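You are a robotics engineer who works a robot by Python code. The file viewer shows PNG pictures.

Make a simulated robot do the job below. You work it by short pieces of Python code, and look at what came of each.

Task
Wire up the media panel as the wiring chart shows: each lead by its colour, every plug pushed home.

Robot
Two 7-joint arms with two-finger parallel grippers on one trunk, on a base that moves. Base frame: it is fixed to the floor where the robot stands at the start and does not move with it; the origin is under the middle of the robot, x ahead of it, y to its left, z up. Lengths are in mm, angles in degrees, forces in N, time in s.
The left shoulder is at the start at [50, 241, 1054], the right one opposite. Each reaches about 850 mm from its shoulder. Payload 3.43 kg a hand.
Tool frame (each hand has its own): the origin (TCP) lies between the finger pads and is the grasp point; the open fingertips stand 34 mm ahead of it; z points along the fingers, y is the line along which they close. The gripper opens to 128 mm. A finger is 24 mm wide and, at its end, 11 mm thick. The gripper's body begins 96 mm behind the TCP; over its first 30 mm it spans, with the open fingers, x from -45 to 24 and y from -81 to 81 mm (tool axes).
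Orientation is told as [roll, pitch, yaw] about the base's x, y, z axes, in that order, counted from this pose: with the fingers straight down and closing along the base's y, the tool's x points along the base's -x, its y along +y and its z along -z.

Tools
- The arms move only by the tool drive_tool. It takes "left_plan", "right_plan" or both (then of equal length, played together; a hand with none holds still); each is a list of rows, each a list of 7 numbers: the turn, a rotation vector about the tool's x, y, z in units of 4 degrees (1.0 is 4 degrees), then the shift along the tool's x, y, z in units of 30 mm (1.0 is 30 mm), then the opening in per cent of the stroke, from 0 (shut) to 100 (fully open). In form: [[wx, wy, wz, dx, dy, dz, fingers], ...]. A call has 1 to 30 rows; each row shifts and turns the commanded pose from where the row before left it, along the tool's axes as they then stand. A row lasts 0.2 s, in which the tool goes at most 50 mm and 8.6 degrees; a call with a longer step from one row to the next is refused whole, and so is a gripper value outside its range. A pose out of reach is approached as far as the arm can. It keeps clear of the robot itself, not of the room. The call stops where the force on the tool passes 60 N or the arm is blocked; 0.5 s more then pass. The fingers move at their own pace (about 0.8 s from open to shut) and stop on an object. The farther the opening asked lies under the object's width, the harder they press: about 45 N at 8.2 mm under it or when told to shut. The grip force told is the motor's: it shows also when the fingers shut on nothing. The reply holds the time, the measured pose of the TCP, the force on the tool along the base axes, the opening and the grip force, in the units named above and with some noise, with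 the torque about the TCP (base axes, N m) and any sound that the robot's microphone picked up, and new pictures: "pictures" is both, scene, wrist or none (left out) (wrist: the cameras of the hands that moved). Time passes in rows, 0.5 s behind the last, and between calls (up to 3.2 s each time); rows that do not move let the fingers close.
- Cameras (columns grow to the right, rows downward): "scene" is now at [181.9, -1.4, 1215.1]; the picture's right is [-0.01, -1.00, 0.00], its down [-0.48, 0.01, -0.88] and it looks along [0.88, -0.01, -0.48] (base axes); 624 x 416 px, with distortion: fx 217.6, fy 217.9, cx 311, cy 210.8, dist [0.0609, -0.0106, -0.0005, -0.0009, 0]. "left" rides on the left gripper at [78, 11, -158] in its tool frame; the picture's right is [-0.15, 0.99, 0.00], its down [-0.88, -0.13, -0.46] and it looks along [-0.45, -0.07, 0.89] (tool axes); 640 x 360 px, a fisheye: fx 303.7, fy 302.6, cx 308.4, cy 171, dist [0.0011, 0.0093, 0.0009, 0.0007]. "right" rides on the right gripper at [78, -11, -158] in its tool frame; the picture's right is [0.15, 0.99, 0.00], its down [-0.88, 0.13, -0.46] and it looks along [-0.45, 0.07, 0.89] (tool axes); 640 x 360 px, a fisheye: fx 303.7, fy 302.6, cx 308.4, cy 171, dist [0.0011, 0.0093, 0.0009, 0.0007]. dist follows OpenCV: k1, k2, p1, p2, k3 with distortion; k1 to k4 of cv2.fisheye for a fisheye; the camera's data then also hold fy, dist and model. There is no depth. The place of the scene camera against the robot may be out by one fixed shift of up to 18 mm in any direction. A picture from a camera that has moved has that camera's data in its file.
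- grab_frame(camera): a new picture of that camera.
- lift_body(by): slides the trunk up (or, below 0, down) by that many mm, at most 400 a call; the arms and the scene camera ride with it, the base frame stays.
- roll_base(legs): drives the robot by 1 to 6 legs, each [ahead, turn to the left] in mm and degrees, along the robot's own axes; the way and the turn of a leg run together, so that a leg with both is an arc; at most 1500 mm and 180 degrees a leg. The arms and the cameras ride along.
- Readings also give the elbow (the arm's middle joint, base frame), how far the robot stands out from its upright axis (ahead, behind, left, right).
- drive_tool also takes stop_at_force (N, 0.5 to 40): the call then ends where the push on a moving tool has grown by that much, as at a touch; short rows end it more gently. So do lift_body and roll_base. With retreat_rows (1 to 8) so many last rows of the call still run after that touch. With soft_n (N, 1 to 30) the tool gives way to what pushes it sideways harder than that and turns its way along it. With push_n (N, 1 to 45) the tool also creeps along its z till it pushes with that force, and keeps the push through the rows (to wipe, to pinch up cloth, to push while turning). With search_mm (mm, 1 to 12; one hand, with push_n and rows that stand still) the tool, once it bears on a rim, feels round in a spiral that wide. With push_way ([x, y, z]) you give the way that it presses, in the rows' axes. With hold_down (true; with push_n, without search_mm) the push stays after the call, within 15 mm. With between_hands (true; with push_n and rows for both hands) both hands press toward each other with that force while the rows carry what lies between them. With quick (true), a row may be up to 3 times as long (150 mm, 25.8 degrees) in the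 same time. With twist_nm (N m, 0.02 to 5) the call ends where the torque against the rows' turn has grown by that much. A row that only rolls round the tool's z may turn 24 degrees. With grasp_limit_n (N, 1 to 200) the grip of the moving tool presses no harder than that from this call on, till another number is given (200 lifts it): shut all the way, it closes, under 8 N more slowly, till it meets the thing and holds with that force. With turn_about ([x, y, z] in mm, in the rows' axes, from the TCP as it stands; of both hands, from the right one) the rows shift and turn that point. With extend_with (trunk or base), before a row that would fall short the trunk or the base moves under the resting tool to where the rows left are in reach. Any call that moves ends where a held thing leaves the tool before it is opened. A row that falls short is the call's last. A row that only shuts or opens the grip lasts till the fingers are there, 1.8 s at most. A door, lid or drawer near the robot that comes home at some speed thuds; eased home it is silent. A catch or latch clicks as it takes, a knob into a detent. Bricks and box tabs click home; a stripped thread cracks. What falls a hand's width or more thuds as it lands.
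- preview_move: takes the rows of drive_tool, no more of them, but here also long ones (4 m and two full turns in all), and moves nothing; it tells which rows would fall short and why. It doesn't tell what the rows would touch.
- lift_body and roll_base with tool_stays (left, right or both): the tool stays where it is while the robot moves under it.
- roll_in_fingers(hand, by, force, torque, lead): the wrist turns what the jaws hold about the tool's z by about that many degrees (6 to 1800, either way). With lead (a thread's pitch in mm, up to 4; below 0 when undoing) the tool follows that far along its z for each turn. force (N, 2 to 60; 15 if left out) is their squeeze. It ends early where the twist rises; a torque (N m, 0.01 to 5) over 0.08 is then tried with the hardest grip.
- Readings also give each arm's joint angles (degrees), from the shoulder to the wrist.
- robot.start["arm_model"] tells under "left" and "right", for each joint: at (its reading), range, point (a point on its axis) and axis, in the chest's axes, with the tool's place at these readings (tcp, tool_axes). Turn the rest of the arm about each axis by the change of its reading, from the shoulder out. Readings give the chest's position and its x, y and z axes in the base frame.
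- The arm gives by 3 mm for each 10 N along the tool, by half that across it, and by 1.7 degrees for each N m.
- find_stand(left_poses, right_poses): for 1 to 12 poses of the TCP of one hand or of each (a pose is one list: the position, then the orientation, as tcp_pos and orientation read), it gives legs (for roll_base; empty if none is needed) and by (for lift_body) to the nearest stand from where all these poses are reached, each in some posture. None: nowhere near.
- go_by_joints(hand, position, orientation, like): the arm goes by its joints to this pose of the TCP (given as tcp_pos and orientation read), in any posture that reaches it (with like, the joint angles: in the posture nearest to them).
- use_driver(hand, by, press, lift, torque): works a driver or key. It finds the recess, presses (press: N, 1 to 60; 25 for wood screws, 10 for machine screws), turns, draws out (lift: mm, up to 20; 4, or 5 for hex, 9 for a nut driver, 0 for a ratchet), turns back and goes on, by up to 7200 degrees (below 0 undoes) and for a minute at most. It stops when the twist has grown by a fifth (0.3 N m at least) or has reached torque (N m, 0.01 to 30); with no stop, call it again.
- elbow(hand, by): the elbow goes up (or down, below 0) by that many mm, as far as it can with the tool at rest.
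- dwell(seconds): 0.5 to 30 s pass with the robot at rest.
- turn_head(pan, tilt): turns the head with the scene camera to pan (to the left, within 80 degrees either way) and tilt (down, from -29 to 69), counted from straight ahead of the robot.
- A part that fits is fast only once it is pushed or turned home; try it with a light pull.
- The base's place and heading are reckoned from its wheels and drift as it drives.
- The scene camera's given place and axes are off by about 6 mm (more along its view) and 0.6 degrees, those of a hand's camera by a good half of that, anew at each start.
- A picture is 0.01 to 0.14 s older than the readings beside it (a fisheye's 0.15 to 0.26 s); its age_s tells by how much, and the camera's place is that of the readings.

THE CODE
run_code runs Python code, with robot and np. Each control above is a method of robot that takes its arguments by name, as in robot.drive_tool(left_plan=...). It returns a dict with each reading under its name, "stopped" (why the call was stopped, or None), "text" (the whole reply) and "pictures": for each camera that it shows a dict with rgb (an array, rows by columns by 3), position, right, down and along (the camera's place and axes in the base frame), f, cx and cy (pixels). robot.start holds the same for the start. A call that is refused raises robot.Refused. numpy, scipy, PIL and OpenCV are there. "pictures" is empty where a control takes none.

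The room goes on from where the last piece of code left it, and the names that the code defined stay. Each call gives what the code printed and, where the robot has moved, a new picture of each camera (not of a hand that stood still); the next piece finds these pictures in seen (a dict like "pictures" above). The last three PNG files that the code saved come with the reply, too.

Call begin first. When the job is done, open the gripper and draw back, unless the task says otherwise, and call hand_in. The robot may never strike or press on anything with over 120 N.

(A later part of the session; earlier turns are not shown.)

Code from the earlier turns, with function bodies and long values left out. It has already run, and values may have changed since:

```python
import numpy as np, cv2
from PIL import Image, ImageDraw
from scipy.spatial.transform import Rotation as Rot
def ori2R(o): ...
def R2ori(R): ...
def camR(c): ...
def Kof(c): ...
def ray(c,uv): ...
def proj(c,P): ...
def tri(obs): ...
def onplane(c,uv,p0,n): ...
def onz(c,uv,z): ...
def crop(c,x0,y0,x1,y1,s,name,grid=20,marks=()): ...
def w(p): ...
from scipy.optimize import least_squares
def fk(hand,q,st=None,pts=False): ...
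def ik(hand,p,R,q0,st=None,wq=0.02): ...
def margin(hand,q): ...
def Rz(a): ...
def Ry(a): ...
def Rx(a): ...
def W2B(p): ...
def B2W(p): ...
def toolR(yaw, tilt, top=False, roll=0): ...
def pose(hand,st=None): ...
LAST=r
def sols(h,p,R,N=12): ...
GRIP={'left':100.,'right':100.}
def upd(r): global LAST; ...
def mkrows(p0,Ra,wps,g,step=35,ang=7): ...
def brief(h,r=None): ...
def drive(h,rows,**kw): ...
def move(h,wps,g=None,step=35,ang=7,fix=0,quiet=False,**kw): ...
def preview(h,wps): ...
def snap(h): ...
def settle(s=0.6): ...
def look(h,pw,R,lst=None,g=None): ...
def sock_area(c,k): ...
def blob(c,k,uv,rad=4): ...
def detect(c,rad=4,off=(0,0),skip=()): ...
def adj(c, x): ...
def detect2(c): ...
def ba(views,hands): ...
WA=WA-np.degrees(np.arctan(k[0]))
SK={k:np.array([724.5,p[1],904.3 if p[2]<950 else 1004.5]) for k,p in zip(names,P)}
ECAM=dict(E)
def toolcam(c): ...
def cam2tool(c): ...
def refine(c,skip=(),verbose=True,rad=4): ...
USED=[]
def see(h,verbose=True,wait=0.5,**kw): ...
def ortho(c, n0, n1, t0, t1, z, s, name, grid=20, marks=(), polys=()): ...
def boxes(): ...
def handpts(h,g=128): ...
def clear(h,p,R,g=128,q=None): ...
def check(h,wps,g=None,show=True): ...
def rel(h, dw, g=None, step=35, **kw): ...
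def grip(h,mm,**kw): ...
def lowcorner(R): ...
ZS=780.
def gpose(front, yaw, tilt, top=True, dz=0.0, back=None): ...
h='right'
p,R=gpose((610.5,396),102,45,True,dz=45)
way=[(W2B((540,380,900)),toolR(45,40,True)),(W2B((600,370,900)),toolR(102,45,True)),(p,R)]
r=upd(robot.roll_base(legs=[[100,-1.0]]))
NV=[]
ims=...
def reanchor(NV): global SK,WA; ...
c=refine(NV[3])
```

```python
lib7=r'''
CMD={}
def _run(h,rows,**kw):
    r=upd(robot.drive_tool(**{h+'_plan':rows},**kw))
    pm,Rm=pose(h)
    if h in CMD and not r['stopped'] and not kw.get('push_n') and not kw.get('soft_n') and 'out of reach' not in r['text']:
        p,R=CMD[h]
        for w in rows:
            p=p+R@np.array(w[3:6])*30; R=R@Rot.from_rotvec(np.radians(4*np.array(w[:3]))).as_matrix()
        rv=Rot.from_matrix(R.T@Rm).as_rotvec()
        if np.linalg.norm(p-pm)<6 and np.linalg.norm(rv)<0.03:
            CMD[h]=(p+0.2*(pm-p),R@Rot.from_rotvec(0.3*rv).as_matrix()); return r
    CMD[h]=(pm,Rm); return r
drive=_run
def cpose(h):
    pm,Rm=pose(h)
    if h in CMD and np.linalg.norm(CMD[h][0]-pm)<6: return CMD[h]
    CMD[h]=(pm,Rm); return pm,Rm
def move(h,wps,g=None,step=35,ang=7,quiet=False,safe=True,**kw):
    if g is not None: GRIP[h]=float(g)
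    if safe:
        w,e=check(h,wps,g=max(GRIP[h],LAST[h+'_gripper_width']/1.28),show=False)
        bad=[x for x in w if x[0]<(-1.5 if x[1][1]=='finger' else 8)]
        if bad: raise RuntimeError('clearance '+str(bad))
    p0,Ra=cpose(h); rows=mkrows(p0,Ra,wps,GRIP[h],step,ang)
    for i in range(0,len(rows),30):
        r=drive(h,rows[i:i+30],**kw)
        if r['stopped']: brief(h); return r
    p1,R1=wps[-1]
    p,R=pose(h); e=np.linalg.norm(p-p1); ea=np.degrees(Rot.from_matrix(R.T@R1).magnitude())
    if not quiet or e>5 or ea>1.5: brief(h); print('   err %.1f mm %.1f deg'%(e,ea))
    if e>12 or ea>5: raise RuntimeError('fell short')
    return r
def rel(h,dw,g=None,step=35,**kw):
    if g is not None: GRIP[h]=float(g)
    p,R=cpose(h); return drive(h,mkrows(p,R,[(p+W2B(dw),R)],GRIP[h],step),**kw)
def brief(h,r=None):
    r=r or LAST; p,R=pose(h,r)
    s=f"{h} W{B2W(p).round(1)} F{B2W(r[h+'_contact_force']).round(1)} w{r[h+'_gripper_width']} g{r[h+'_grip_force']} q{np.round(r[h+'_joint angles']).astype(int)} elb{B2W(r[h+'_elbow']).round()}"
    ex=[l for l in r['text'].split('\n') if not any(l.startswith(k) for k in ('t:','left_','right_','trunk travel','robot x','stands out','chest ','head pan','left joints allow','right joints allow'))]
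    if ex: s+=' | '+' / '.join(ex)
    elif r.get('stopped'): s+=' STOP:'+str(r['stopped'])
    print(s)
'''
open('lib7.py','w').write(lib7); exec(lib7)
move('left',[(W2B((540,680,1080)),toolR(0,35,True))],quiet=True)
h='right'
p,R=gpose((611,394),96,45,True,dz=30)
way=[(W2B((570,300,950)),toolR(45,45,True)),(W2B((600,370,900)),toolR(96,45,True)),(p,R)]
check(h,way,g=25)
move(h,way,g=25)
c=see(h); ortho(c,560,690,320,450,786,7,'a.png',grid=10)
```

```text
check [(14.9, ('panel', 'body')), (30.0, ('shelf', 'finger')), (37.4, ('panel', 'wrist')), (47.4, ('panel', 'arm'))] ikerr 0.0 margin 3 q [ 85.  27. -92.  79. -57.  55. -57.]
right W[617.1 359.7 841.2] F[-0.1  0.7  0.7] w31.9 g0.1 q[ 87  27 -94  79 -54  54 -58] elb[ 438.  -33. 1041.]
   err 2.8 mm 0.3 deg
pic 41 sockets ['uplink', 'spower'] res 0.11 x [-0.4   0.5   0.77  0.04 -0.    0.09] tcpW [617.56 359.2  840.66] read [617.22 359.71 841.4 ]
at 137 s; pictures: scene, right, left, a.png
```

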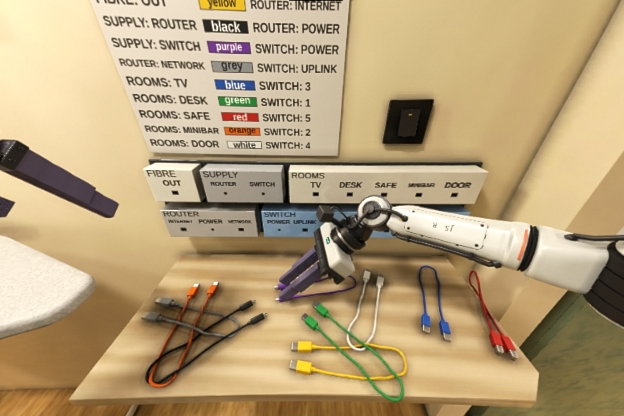

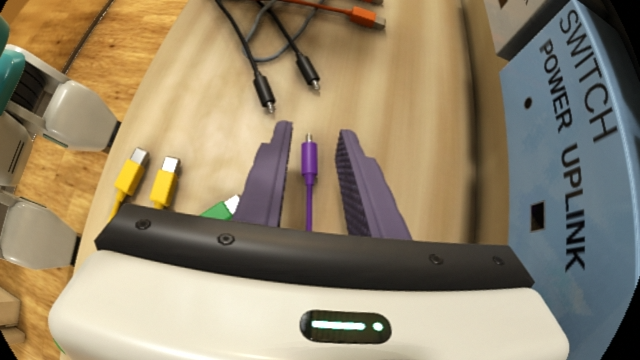

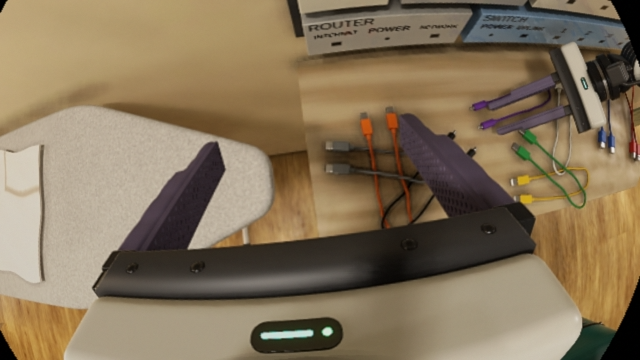

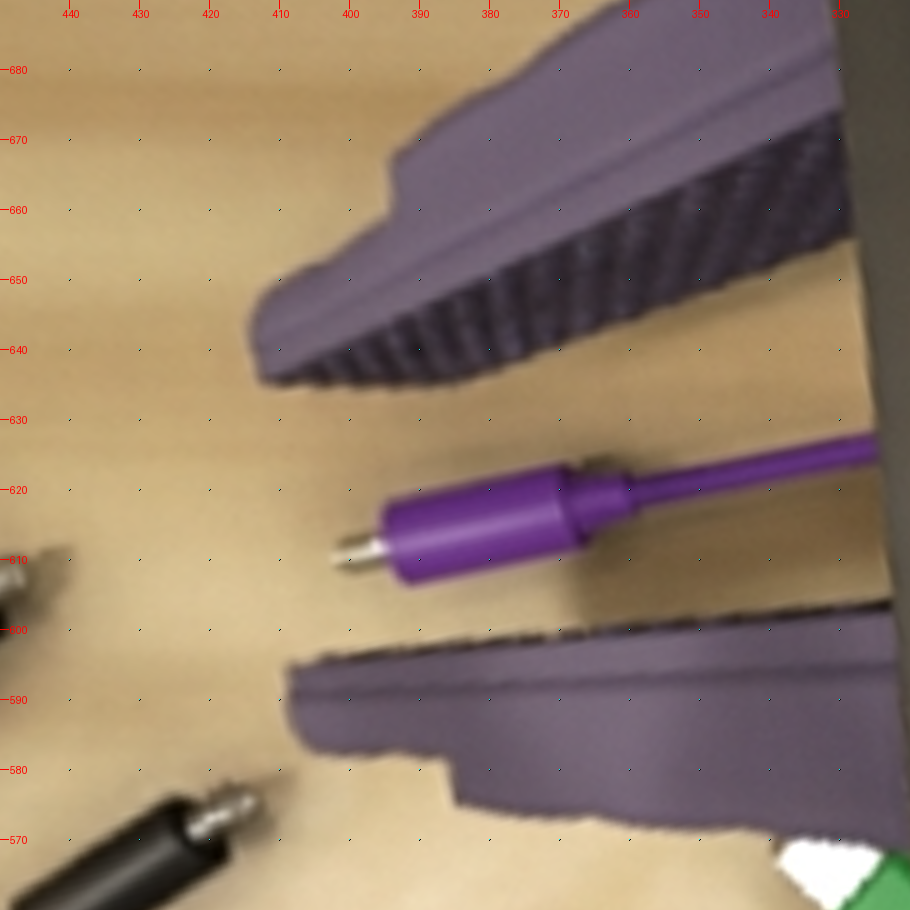

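```python
def goref(h,c,p,R,**kw):
    # move so that the pose refined from picture c becomes (p,R)
    p0,Ra=cpose(h)
    return move(h,[(p0+(p-c['tcp2']),R@c['R2'].T@Ra)],**kw)
def touch(h,dmax=8,f=2.5,up=0.):
    r=rel(h,(0,0,-dmax),step=1.0,stop_at_force=f)
    p,R=pose(h); print('touch',bool(r['stopped']),'corner',B2W(p+lowcorner(R)),'F',B2W(r[h+'_contact_force']))
    if up: rel(h,(0,0,up))
    return r
h='right'
p,R=gpose((612.5,393),100,45,True,dz=4)
GRIP[h]=26/1.28
goref(h,c,p,R,step=10)
touch(h)
c=see(h); ortho(c,580,650,350,420,786,12,'a.png',grid=10)
print(B2W(c['tcp2']+lowcorner(c['R2'])))
```

```text
Traceback (most recent call last):
  File "code25", line 14, in <module>
    goref(h,c,p,R,step=10)
    ~~~~~^^^^^^^^^^^^^^^^^
  File "code25", line 5, in goref
    return move(h,[(p0+(p-c['tcp2']),R@c['R2'].T@Ra)],**kw)
RuntimeError: clearance [(3.9, ('panel', 'body'))]
at 137 s; pictures: none, as the robot has not moved
```

```python
p,R=gpose((613.5,393),96,45,True,dz=4)
GRIP[h]=26/1.28
goref(h,c,p,R,step=10)
touch(h)
c=see(h); ortho(c,580,650,350,420,786,12,'a.png',grid=10)
print(B2W(c['tcp2']+lowcorner(c['R2'])))
```

```text
right W[617.  360.1 818.2] F[ 0.  -0.7  0.1] w25.6 g0.1 q[ 84  26 -95  77 -54  52 -61] elb[ 436.  -29. 1030.]
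   err 2.9 mm 0.2 deg
touch True corner [614.53 375.36 780.55] F [-0.5   0.26 -0.3 ]
pic 42 sockets ['uplink', 'spower'] res 0.10 x [0.11 0.82 0.78 0.04 0.01 0.09] tcpW [617.36 359.15 811.99] read [616.27 359.73 813.  ]
[615.69 374.78 779.54]
at 141 s; pictures: scene, right, a.png
```

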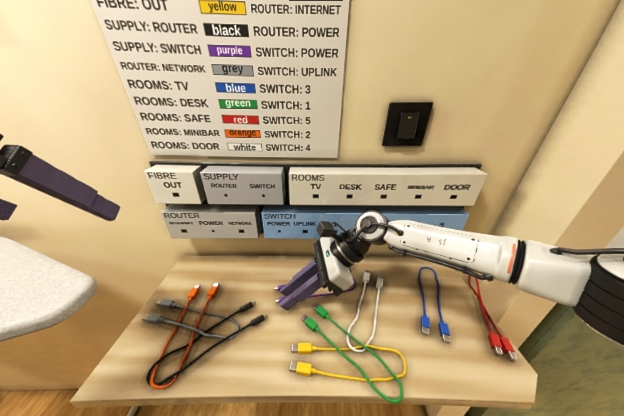

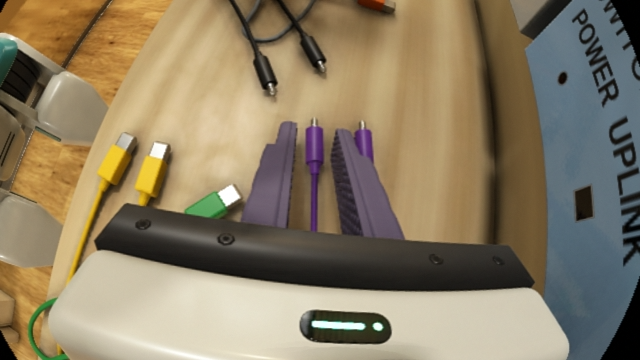

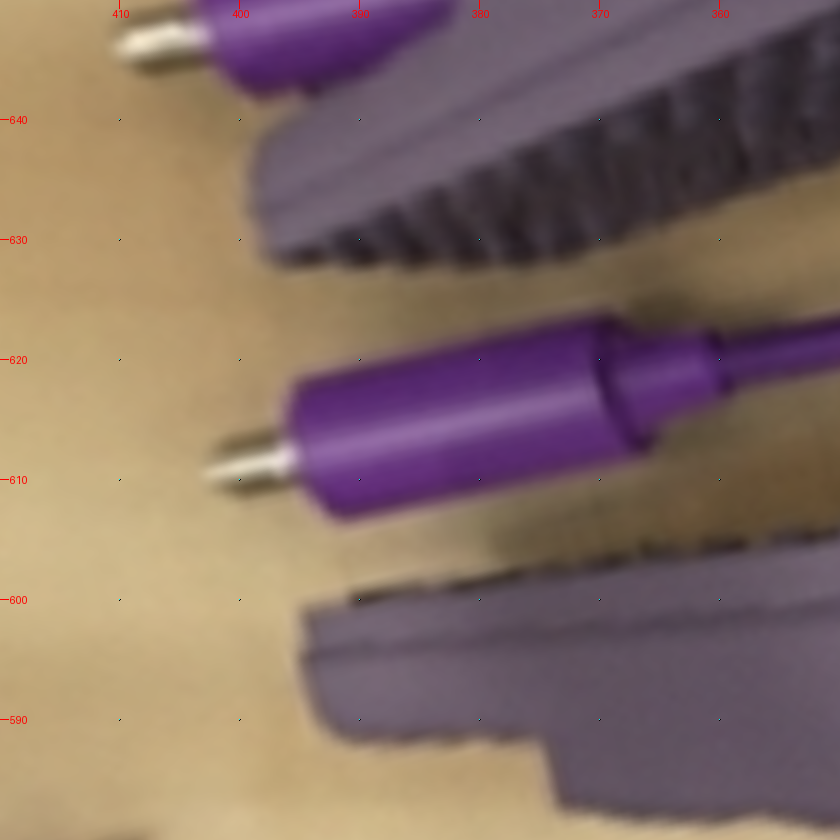

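```python
grip(h,0); brief(h)
c1=see(h)
rel(h,(-5,0,40),step=10); brief(h)
c2=see(h)
Image.fromarray(np.hstack([np.array(crop(c,270,95,360,200,7,None,grid=10)) for c in (c1,c2)])).save('a.png')
```

```text
right W[616.3 359.7 813. ] F[-0.5  0.4  0.3] w11.1 g45.1 q[ 84  26 -95  77 -55  52 -61] elb[ 437.  -29. 1027.]
pic 43 sockets ['uplink', 'spower'] res 0.10 x [0.12 0.83 0.78 0.04 0.01 0.09] tcpW [617.34 359.15 811.99] read [616.27 359.73 813.  ]
right W[611.5 360.9 853.2] F[-0.1  0.3 -0.3] w11.1 g45.0 q[ 88  27 -94  80 -54  55 -57] elb[ 436.  -33. 1045.]
pic 44 sockets ['uplink', 'spower', 'network'] res 0.10 x [-0.37  0.95  0.11  0.06  0.02  0.07] tcpW [612.68 360.61 852.49] read [611.52 360.85 853.2 ]
at 144 s; pictures: scene, right, a.png
```

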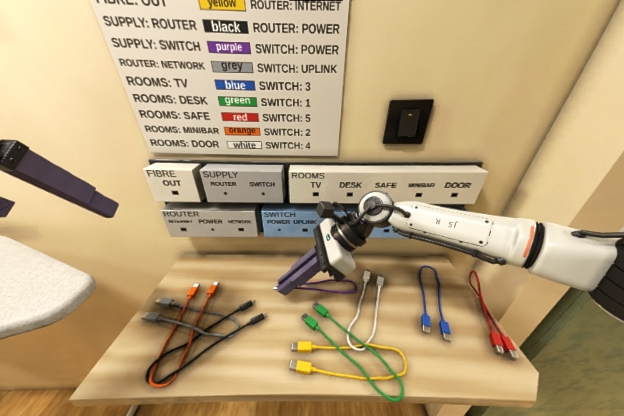

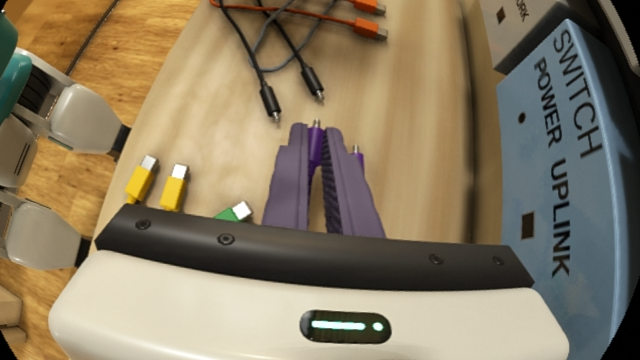

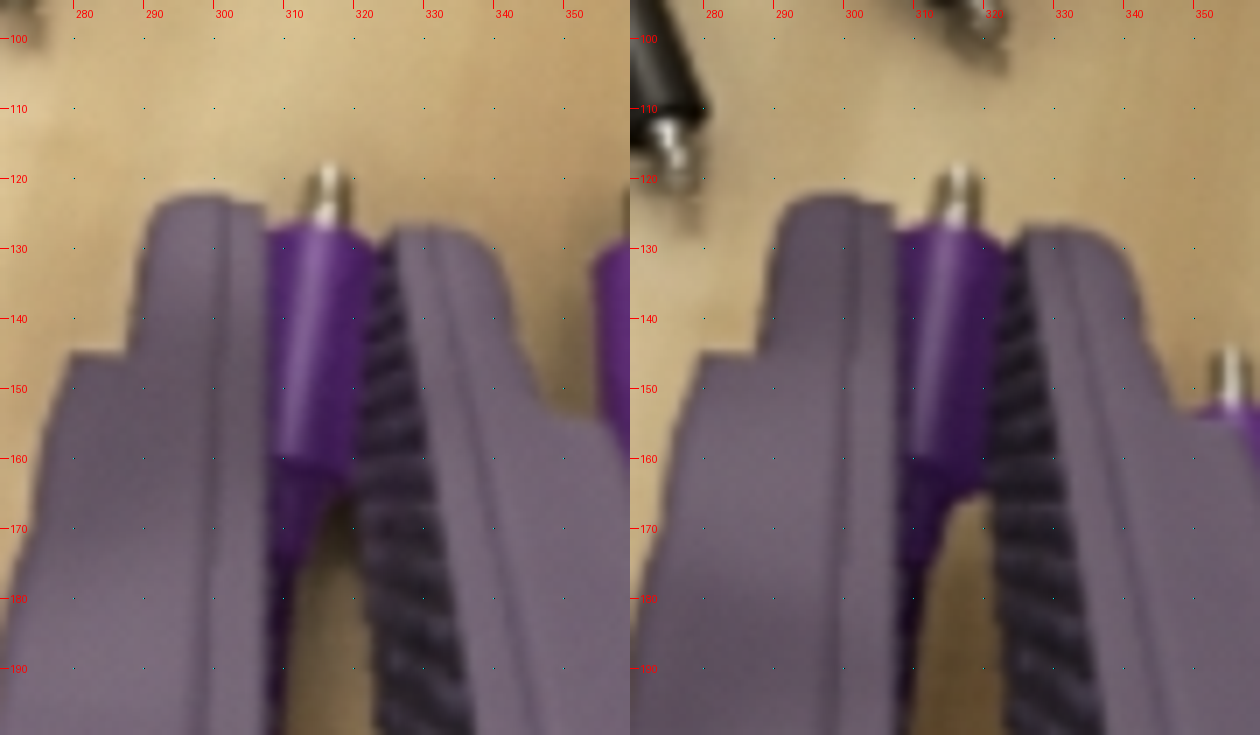

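```python
HOLD={}
def sethold(c,uv,zc=6.0,yaw=None):
    # c: picture with the shut fingers still on the shelf; uv: the nose's tip
    h=c['hand']; tip=onz(c,uv,ZS+zc); tt=c['R2'].T@(tip-c['tcp2'])
    zt=c['R2'].T@np.array([0,0,1.]); u=np.array([-zt[2],0,zt[0]]); u/=np.linalg.norm(u)
    if u[2]<0: u=-u
    HOLD[h]=dict(tip=tt,u=u); print('tip in tool',tt,'axis',u)
def ipose(h,k,gap,dt=0,dz=0,top=True):
    H=HOLD[h]; u=H['u']; tilt=np.degrees(np.arcsin(u[2])); R=toolR(0,tilt,top)
    return W2B(SK[k]+[-gap,dt,dz])-R@H['tip'],R
sethold(c1,(316.4,118))
p,R=ipose(h,'spower',25)
way=[(W2B((605,375,900)),toolR(70,45,True)),(W2B((630,400,925)),toolR(0,45,True)),(p,R)]
check(h,way); move(h,way,step=20,ang=5)
cR=see(h)
way=[(W2B((600,620,980)),toolR(-55,60,True))]
check('left',way); move('left',way)
cL=see('left')
```

```text
tip in tool [12.11 -0.27 49.17] axis [0.7  0.   0.71]
check [(35.7, ('panel', 'finger')), (41.9, ('panel', 'body')), (64.1, ('shelf', 'finger')), (76.2, ('wall', 'finger'))] ikerr 0.0 margin 23 q [ 109.    0. -103.   90. -116.   78.   95.]
right W[656.4 400.7 927.7] F[-0.7  0.6 -0.8] w11.1 g45.3 q[ 120   -4 -115   89 -106   68  100] elb[ 420.  128. 1196.]
   err 2.9 mm 0.3 deg
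pic 45 sockets ['s5', 's4', 's3', 's2', 's1', 'uplink', 'spower', 'network', 'rpower', 'internet', 'safe', 'desk', 'tv'] res 0.34 x [ 0.78  0.18  0.18 -0.01 -0.02 -0.02] tcpW [656.54 400.74 927.76] read [656.1  400.76 927.8 ]
check [(42.7, ('panel', 'finger')), (83.2, ('wall', 'finger')), (108.6, ('panel', 'body')), (123.3, ('board', 'body'))] ikerr 0.0 margin 25 q [ 89.  84. -81. 106. -49.  50. -45.]
left W[599.8 617.8 982.5] F[ 0.4 -0.4  0. ] w128.4 g0.1 q[ 87  84 -78 106 -50  50 -45] elb[ 200.  880. 1051.]
   err 3.4 mm 0.4 deg
pic 46 sockets ['uplink', 'spower', 'network', 'rpower', 'srouter', 'out'] res 0.08 x [-1.69  0.07 -1.27  0.07 -0.05 -0.04] tcpW [598.82 620.07 981.31] read [598.42 619.54 982.2 ]
at 152 s; pictures: scene, right, left
```

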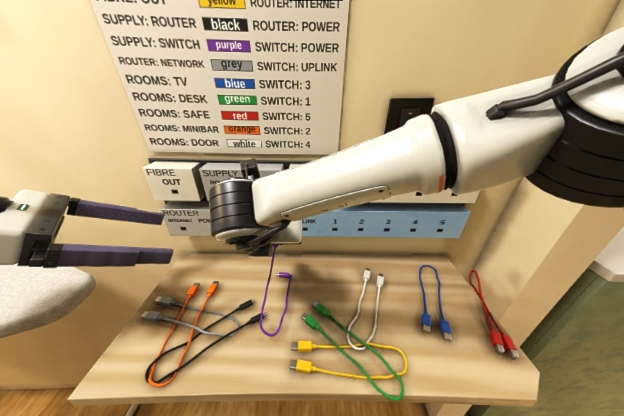

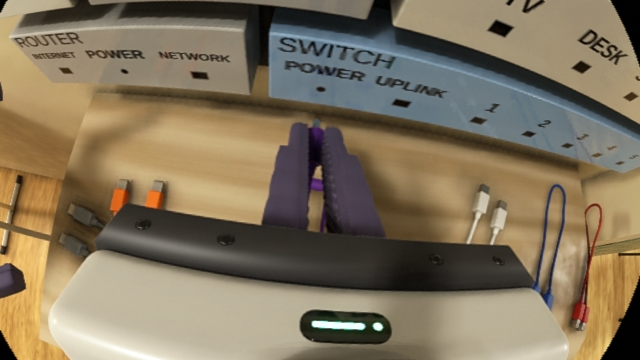

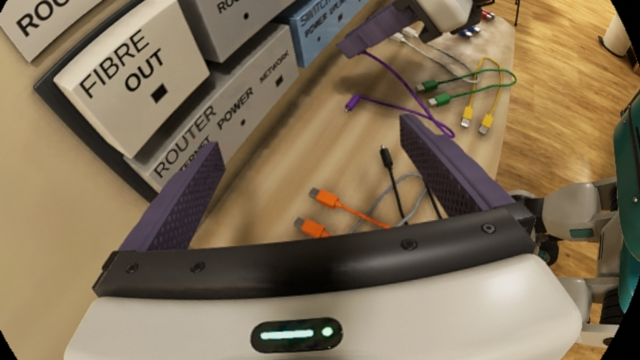

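```python
def tipW(c): 
    H=HOLD[c['hand']]; return B2W(c['tcp2']+c['R2']@H['tip']), B2W(c['R2']@H['u'])
tp,u=tipW(cR); print(tp,u,SK['spower'])
mk=[W2B(tp),W2B(tp-9*u),W2B(SK['spower'])]
uvL=proj(cL,mk); uvR=proj(cR,mk); print(uvL,uvR)
Image.fromarray(np.hstack([np.array(crop(cL,300,10,380,90,8,None,grid=10,marks=uvL)),np.array(crop(cR,280,70,360,150,8,None,grid=10,marks=uvR))])).save('a.png')
crop(cL,300,20,540,180,5,'b.png')
```

```text
[699.92 400.76 901.63] [ 1. -0. -0.] [724.7 399.7 904.3]
[[334.65  44.11]
 [340.78  45.52]
 [318.44  38.51]] [[316.4  118.  ]
 [315.24 128.84]
 [321.13  88.53]]
at 152 s; pictures: a.png, b.png
```

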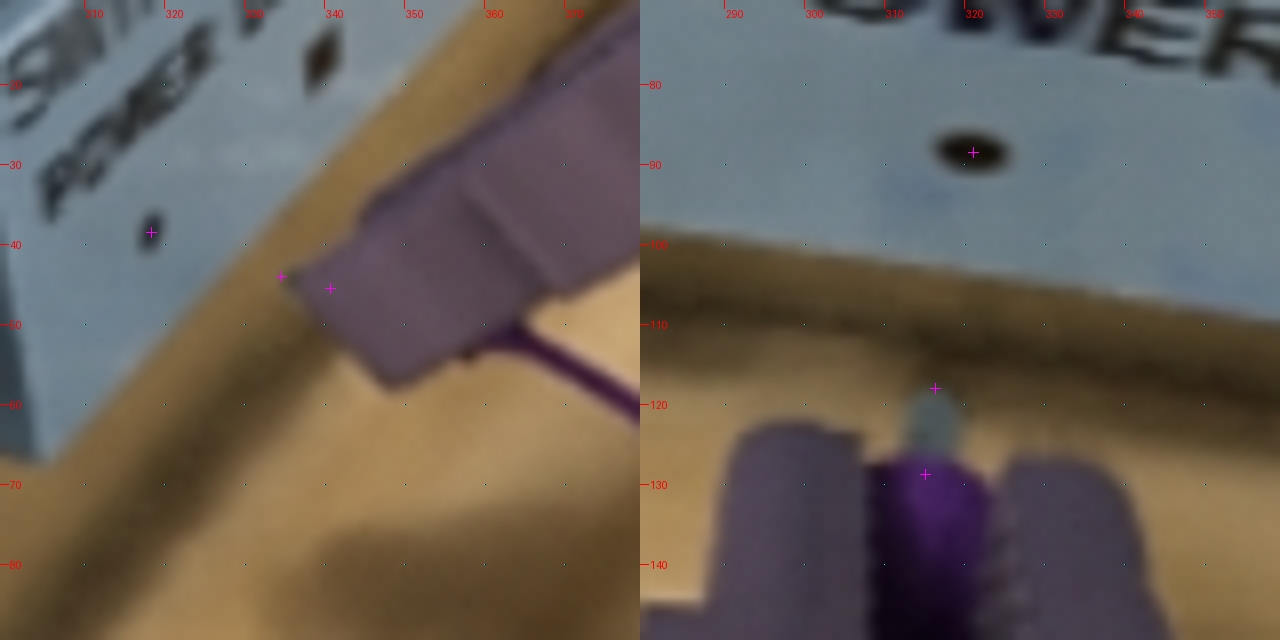

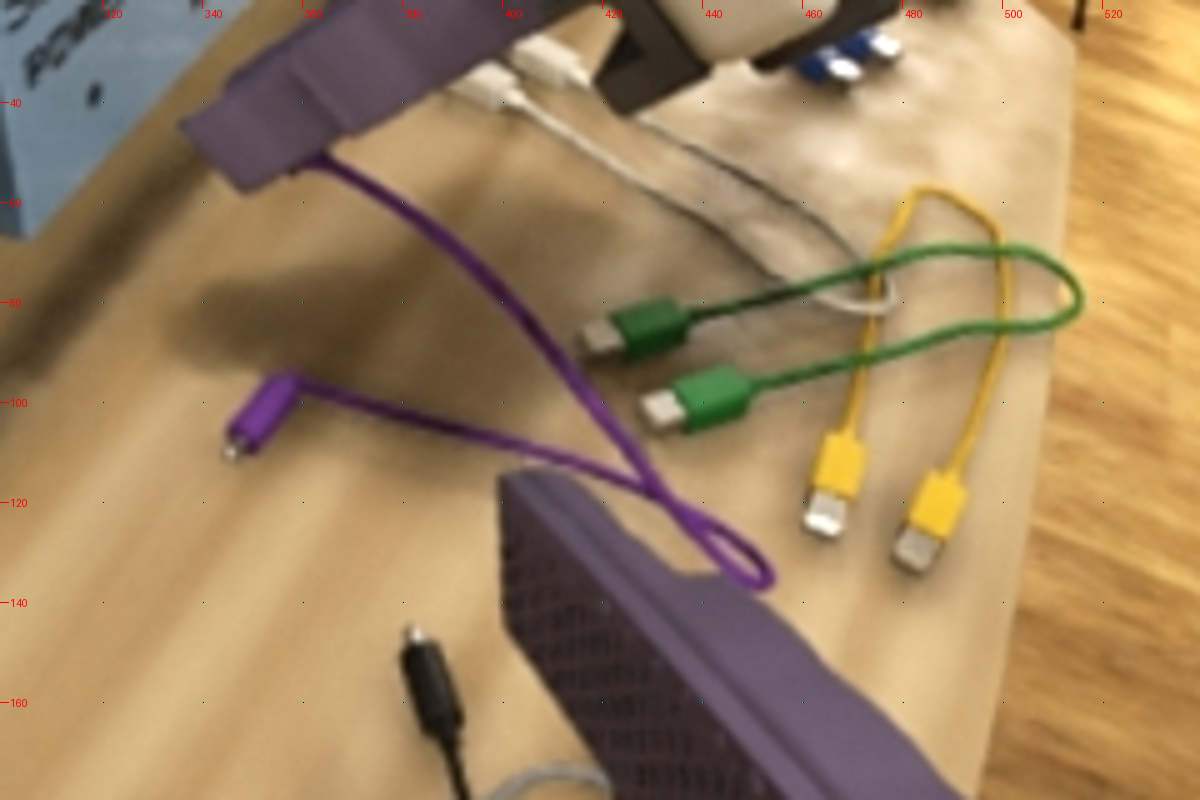

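```python
def servo(h,k,gap,tol=0.5,n=5,dt=0,dz=0,top=True):
    for i in range(n):
        c=see(h,verbose=False); tp,u=tipW(c); e=SK[k]+[-gap,dt,dz]-tp
        print('servo',len(c['det']),'err',e,'yaw %.1f pitch %.1f roll %.1f'%(np.degrees(u[1]),np.degrees(u[2]),np.degrees(B2W(c['R2'][:,1])[2])))
        if abs(e[1:]).max()<tol and abs(e[0])<1.5 or i==n-1: break
        p,R=ipose(h,k,gap,dt,dz,top)
        if i==0: goref(h,c,p,R,step=8,quiet=True,safe=False)
        else: rel(h,e*0.8)
    return c
def state(h,k):
    c=see(h,verbose=False); tp,u=tipW(c); print('nose - socket',tp-SK[k],len(c['det']),'F',B2W(LAST[h+'_contact_force'])); return c
c=servo(h,'spower',4)
r=rel(h,(15,0,0),step=0.75,stop_at_force=6); brief(h)
c=state(h,'spower')
crop(c,270,80,360,170,9,'a.png',grid=10)
```

```text
servo 13 err [20.59 -0.62  2.58] yaw -0.2 pitch -0.2 roll 0.2
servo 12 err [ 0.47  1.52 -0.94] yaw -0.2 pitch -0.2 roll -0.3
servo 13 err [-0.66  0.45 -1.03] yaw -0.2 pitch -0.1 roll -0.3
servo 12 err [-0.62 -0.46  0.1 ] yaw -0.2 pitch -0.2 roll -0.3
right W[685.5 399.8 930.3] F[-0.1  0.9  1. ] w11.2 g44.9 q[ 118   -4 -115   83 -106   66   94] elb[ 426.  128. 1186.] | stopped in row 18 (right hand): the force on the tool changed by as much as was asked; the commanded pose now lies on the row's line, as far along as the tool got
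nose - socket [4.56 0.44 0.59] 14 F [1.01 1.47 2.7 ]
at 161 s; pictures: scene, right, a.png
```

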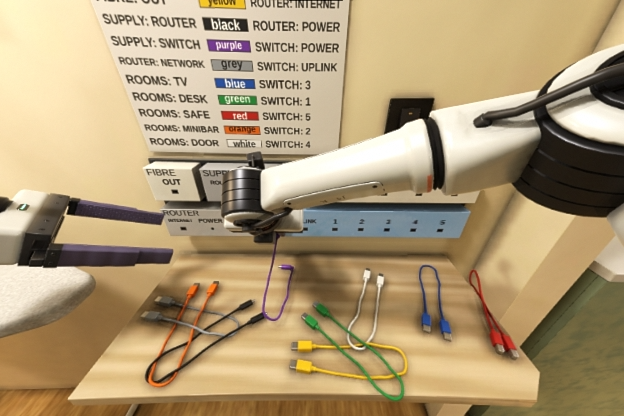

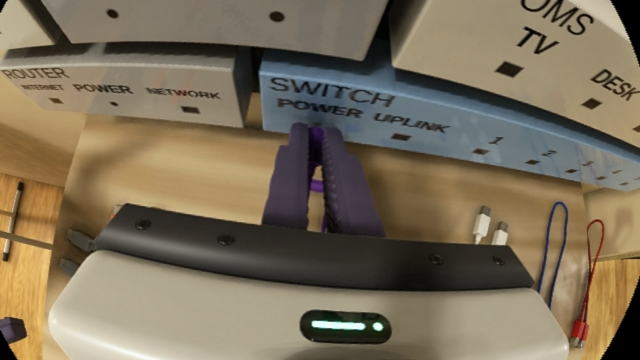

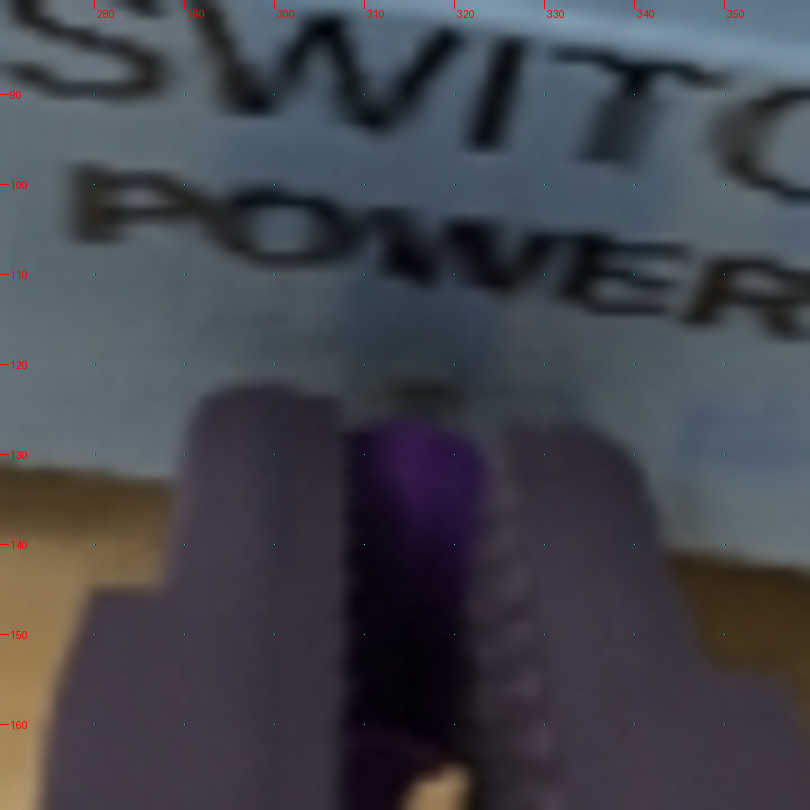

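```python
def push(h,f,n=8,**kw):
    p,R=pose(h); way=R.T@W2B((1,0,0))
    r=drive(h,[[0,0,0,0,0,0,GRIP[h]]]*n,push_n=f,push_way=[float(x) for x in way],**kw); brief(h); return r
push(h,15)
c=state(h,'spower')
crop(c,270,80,360,170,9,'a.png',grid=10)
```

```text
right W[691.3 401.1 931.4] F[-15.1  -2.4   4.1] w11.2 g44.8 q[ 117   -4 -114   81 -105   65   92] elb[ 426.  132. 1183.] | heard: snap
nose - socket [9.98 0.34 0.51] 13 F [-15.07  -2.75   5.1 ]
at 163 s; pictures: scene, right, a.png
```

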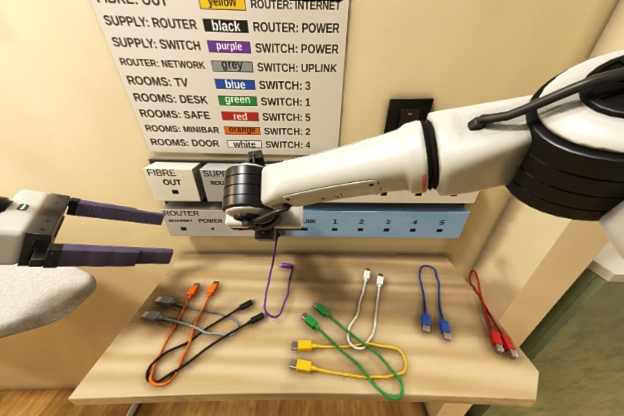

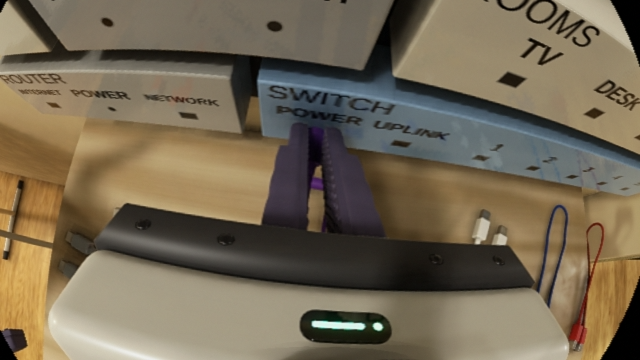

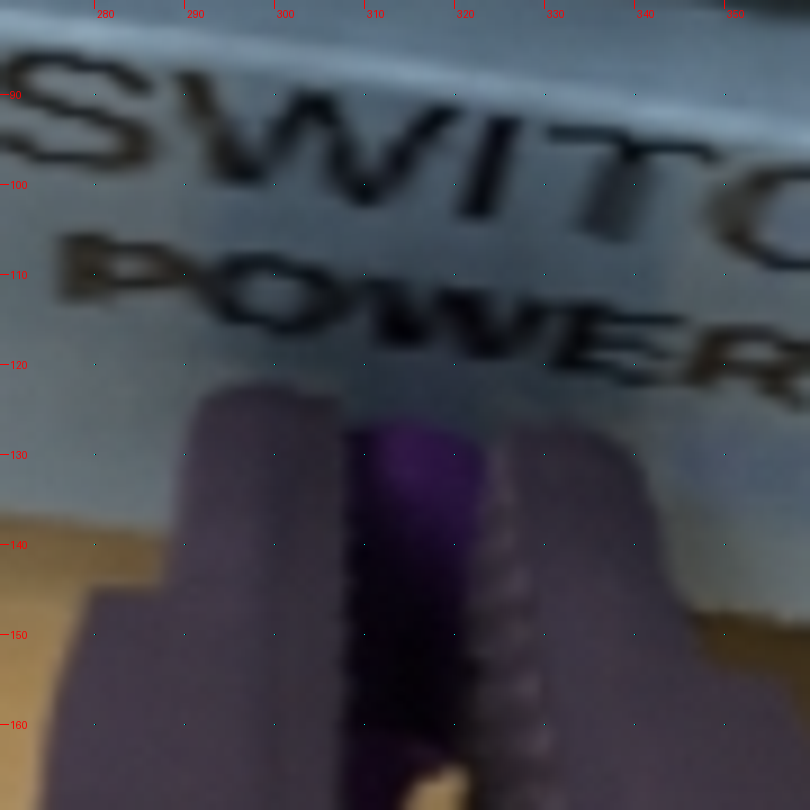

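```python
for i in range(8):
    r=rel(h,(-0.8,0,0)); F=B2W(settle(0.5)[h+'_contact_force']); print(B2W(pose(h)[0]),F,[l for l in r['text'].split('\n') if 'heard' in l])
    if F[0]>2.5: break
c=state(h,'spower')
```

```text
[691.37 401.27 931.5 ] [-13.01  -2.31   4.1 ] []
[691.28 401.24 931.4 ] [-10.76  -2.44   4.3 ] []
[691.18 401.21 931.3 ] [-9.82 -1.1   3.7 ] []
[691.18 401.21 931.2 ] [-8.12 -1.51  3.8 ] []
[691.18 401.21 931.2 ] [-7.27 -1.55  2.5 ] []
[691.08 401.18 931.1 ] [-5.55 -0.7   2.3 ] []
[691.08 401.18 931.  ] [-3.39 -0.23  3.4 ] []
[691.08 401.18 931.  ] [-4.37 -0.12  2.8 ] []
nose - socket [9.96 0.31 0.54] 13 F [-3.29  0.12  2.9 ]
at 171 s; pictures: scene
```

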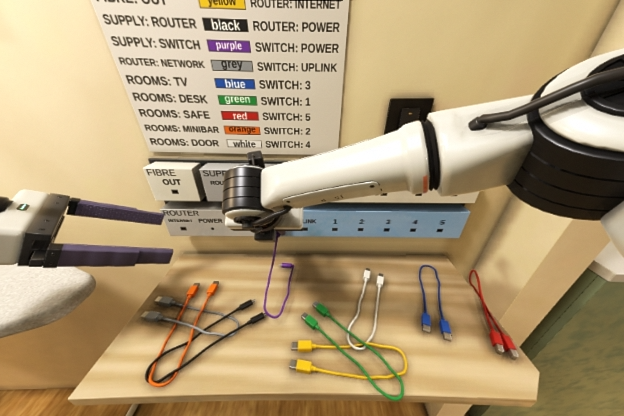

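```python
for i in range(8):
    r=rel(h,(-1.0,0,0)); F=B2W(settle(0.5)[h+'_contact_force']); print(B2W(pose(h)[0]),F,[l for l in r['text'].split('\n') if 'heard' in l])
    if F[0]>2.5: break
c=state(h,'spower')
```

```text
[690.99 401.15 931.  ] [-3.13 -0.04  3.2 ] []
[690.89 401.12 930.9 ] [-0.41 -0.02  2.6 ] []
[690.89 401.12 930.9 ] [0.51 0.37 2.4 ] []
[691.07 400.55 929.9 ] [4.32 1.25 1.1 ] []
nose - socket [9.88 0.27 0.6 ] 13 F [4.48 1.09 0.2 ]
at 175 s; pictures: scene
```

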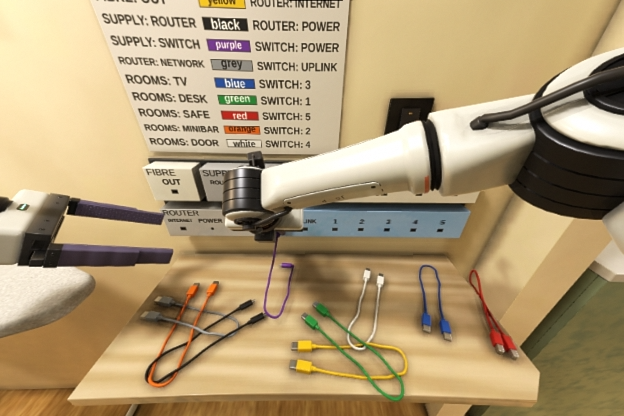

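```python
rel(h,(2.5,0,0)); brief(h)
grip(h,28); brief(h)
rel(h,(-15,0,25),step=8); rel(h,(-45,0,40)); brief(h)
USED.append('spower')
c=see(h); crop(c,220,40,420,200,5,'a.png',grid=20)
cL=see('left'); ortho(cL,480,740,300,560,786,4,'b.png')
```

```text
right W[691.1 400.5 929.9] F[ 0.5 -0.3  2.1] w11.2 g45.0 q[ 117   -4 -115   82 -107   65   94] elb[ 427.  126. 1186.]
right W[691.7 400.6 929.8] F[ 0.4 -0.3  0.7] w27.6 g0.1 q[ 117   -4 -115   82 -107   65   94] elb[ 427.  126. 1186.]
right W[632.5 399.3 993.5] F[0.  0.6 1.3] w27.6 g0.1 q[ 126   -1 -108   92 -101   73   96] elb[ 404.  112. 1230.]
pic 55 sockets ['s5', 's4', 's3', 's2', 's1', 'uplink', 'network', 'rpower', 'internet', 'safe', 'desk', 'tv', 'sswitch', 'srouter', 'out', 'minibar'] res 0.35 x [-0.59 -0.81 -0.1  -0.01 -0.13  0.11] tcpW [631.96 399.44 994.23] read [631.68 399.06 993.7 ]
pic 56 sockets ['uplink', 'network', 'rpower', 'srouter', 'out'] res 0.11 x [ 0.15  0.43 -1.86  0.1   0.09 -0.02] tcpW [598.89 619.94 981.42] read [599.23 618.95 980.8 ]
at 179 s; pictures: scene, right, a.png, b.png
```

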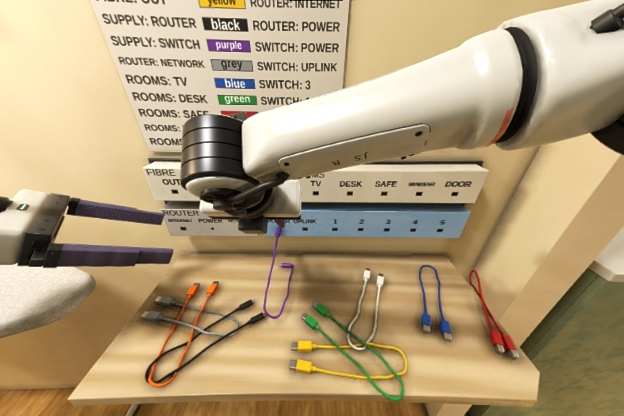

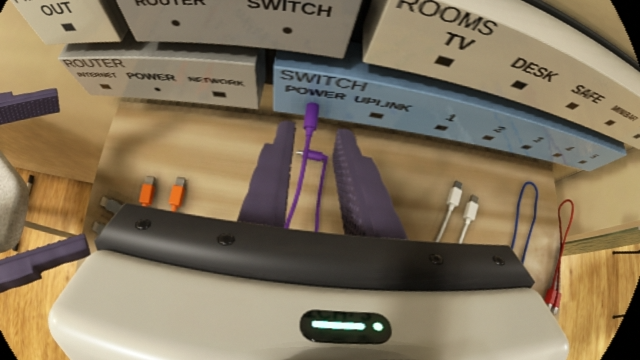

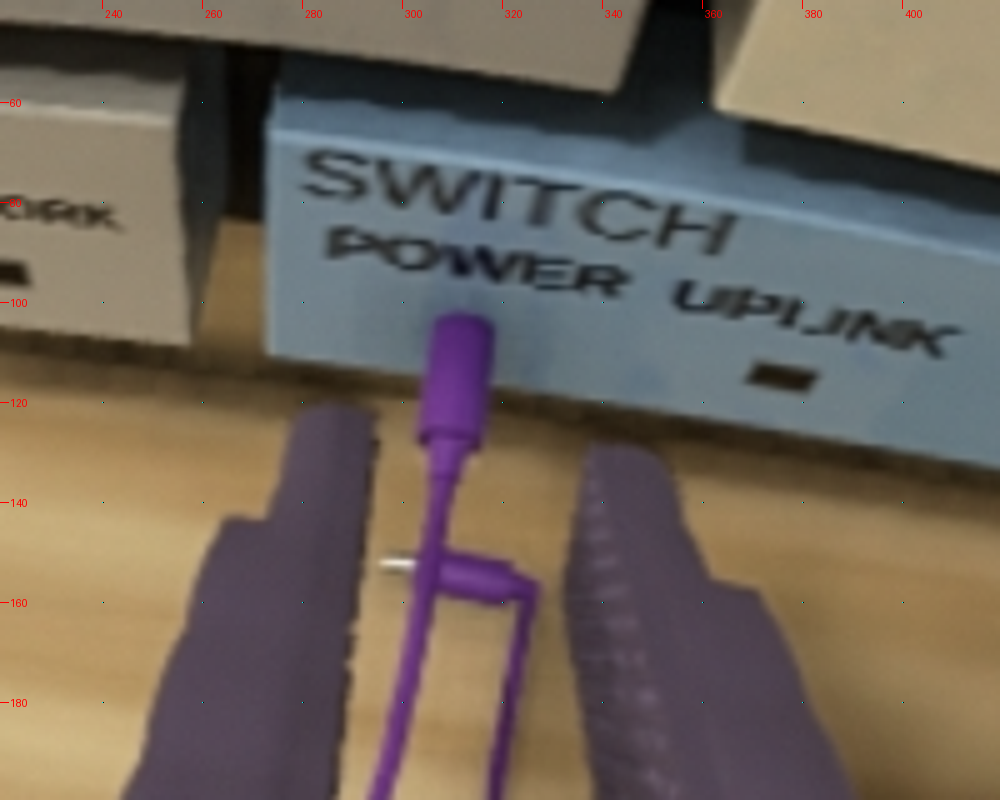

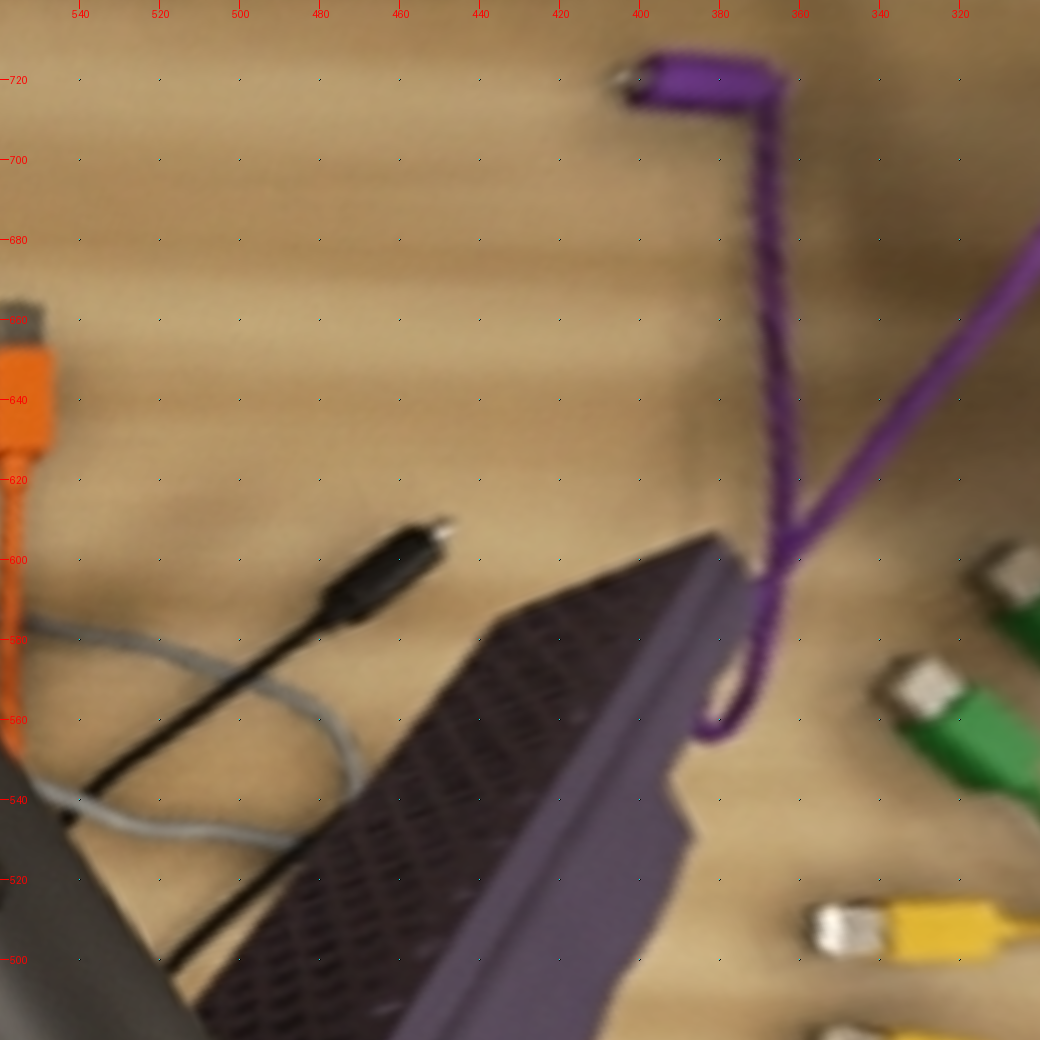

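```python
move('left',[(W2B((540,680,1060)),toolR(-10,40,True))],quiet=True)
def cpos(pt,yaw,tilt,dz=0,top=True):
    # fingertips' lower corner over pt
    return gpose(pt,yaw,tilt,top,dz,back=0)
h='right'
way=[cpos((640,345),10,45,150),cpos((650,355),10,45,70),cpos((680,362),10,45,35)]
check(h,way,g=15); move(h,way,g=15,step=20)
c=see(h); ortho(c,600,770,300,440,783,6,'a.png',grid=10)
```

```text
check [(35.0, ('shelf', 'finger')), (52.0, ('panel', 'finger')), (64.7, ('wall', 'finger')), (94.6, ('panel', 'cam'))] ikerr 0.0 margin 27 q [ 110.    7. -120.   99. -124.   58.  100.]
right W[665.1 358.6 844.6] F[-0.   0.8  0. ] w19.0 g0.2 q[ 111    7 -120   99 -124   58  100] elb[ 441.   72. 1152.]
   err 3.0 mm 0.3 deg
pic 57 sockets ['s3', 's2', 's1', 'uplink'] res 0.07 x [-0.87  0.49  1.   -0.01 -0.15  0.06] tcpW [664.89 358.2  845.57] read [664.8  358.42 845.  ]
at 184 s; pictures: scene, right, left, a.png
```

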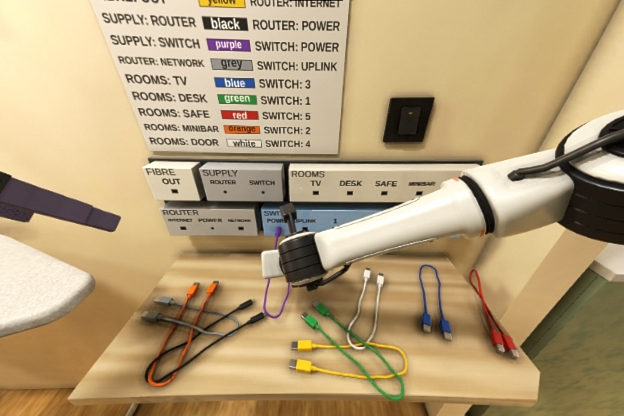

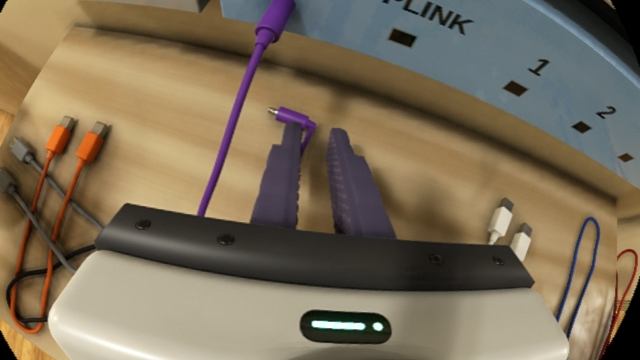

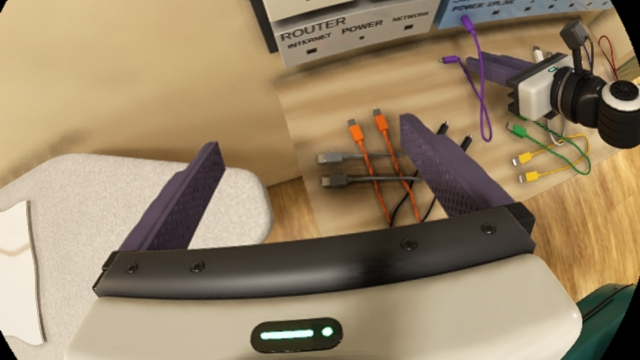

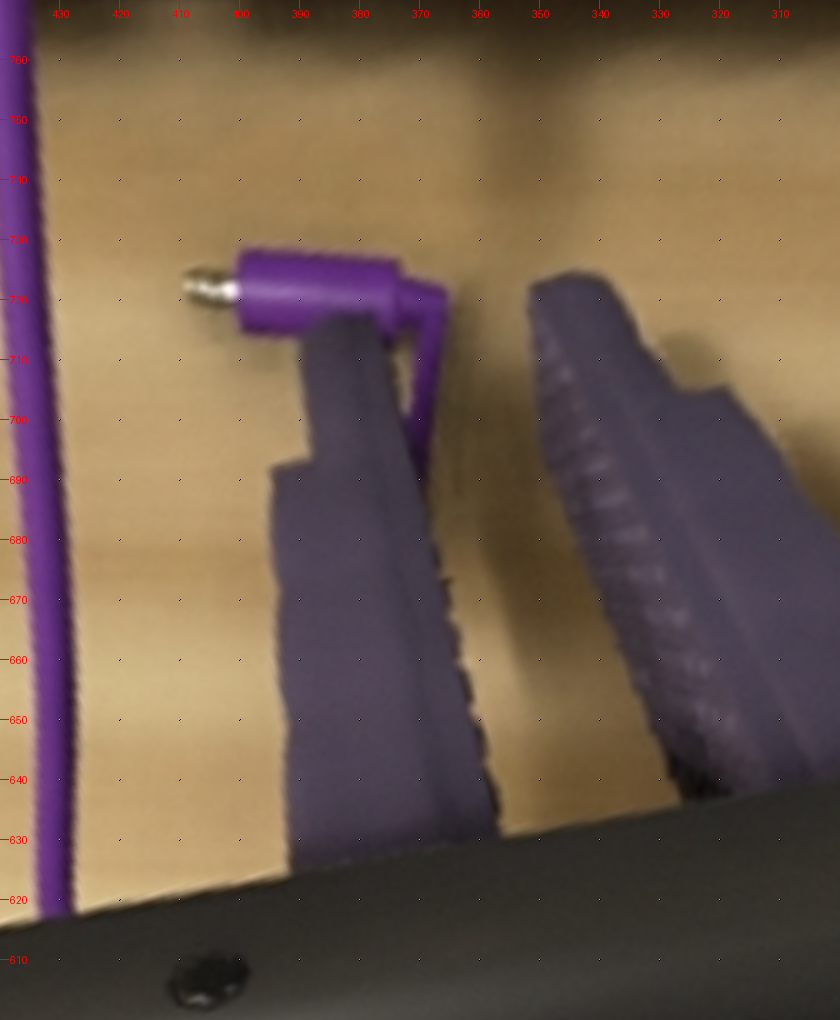

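```python
p,R=cpos((696,370),0,45,5)
goref(h,c,*cpos((692,369),0,45,22),step=10,quiet=True)
c=see(h,verbose=False); goref(h,c,p,R,step=8,quiet=True)
touch(h,dmax=9)
grip(h,0); brief(h)
c=see(h,verbose=False); I1=crop(c,240,60,400,200,4,None,grid=20)
rel(h,(-8,0,20),step=6); rel(h,(-45,-10,0),step=8); brief(h)
c=see(h,verbose=False); I2=crop(c,240,60,400,200,4,None,grid=20)
Image.fromarray(np.hstack([I1,I2])).save('a.png')
```

```text
touch True corner [695.73 368.81 779.93] F [-0.04 -0.22 -0.1 ]
right W[680.5 370.8 812.7] F[-1.  -0.1  0.2] w2.8 g45.5 q[ 106   -1 -122   89 -123   63  107] elb[ 450.  115. 1125.]
right W[627.6 361.1 832.3] F[ 0.2 -0.9  0.5] w2.8 g45.4 q[ 110    1 -120  102 -123   69  114] elb[ 445.  102. 1150.]
at 193 s; pictures: scene, right, a.png
```

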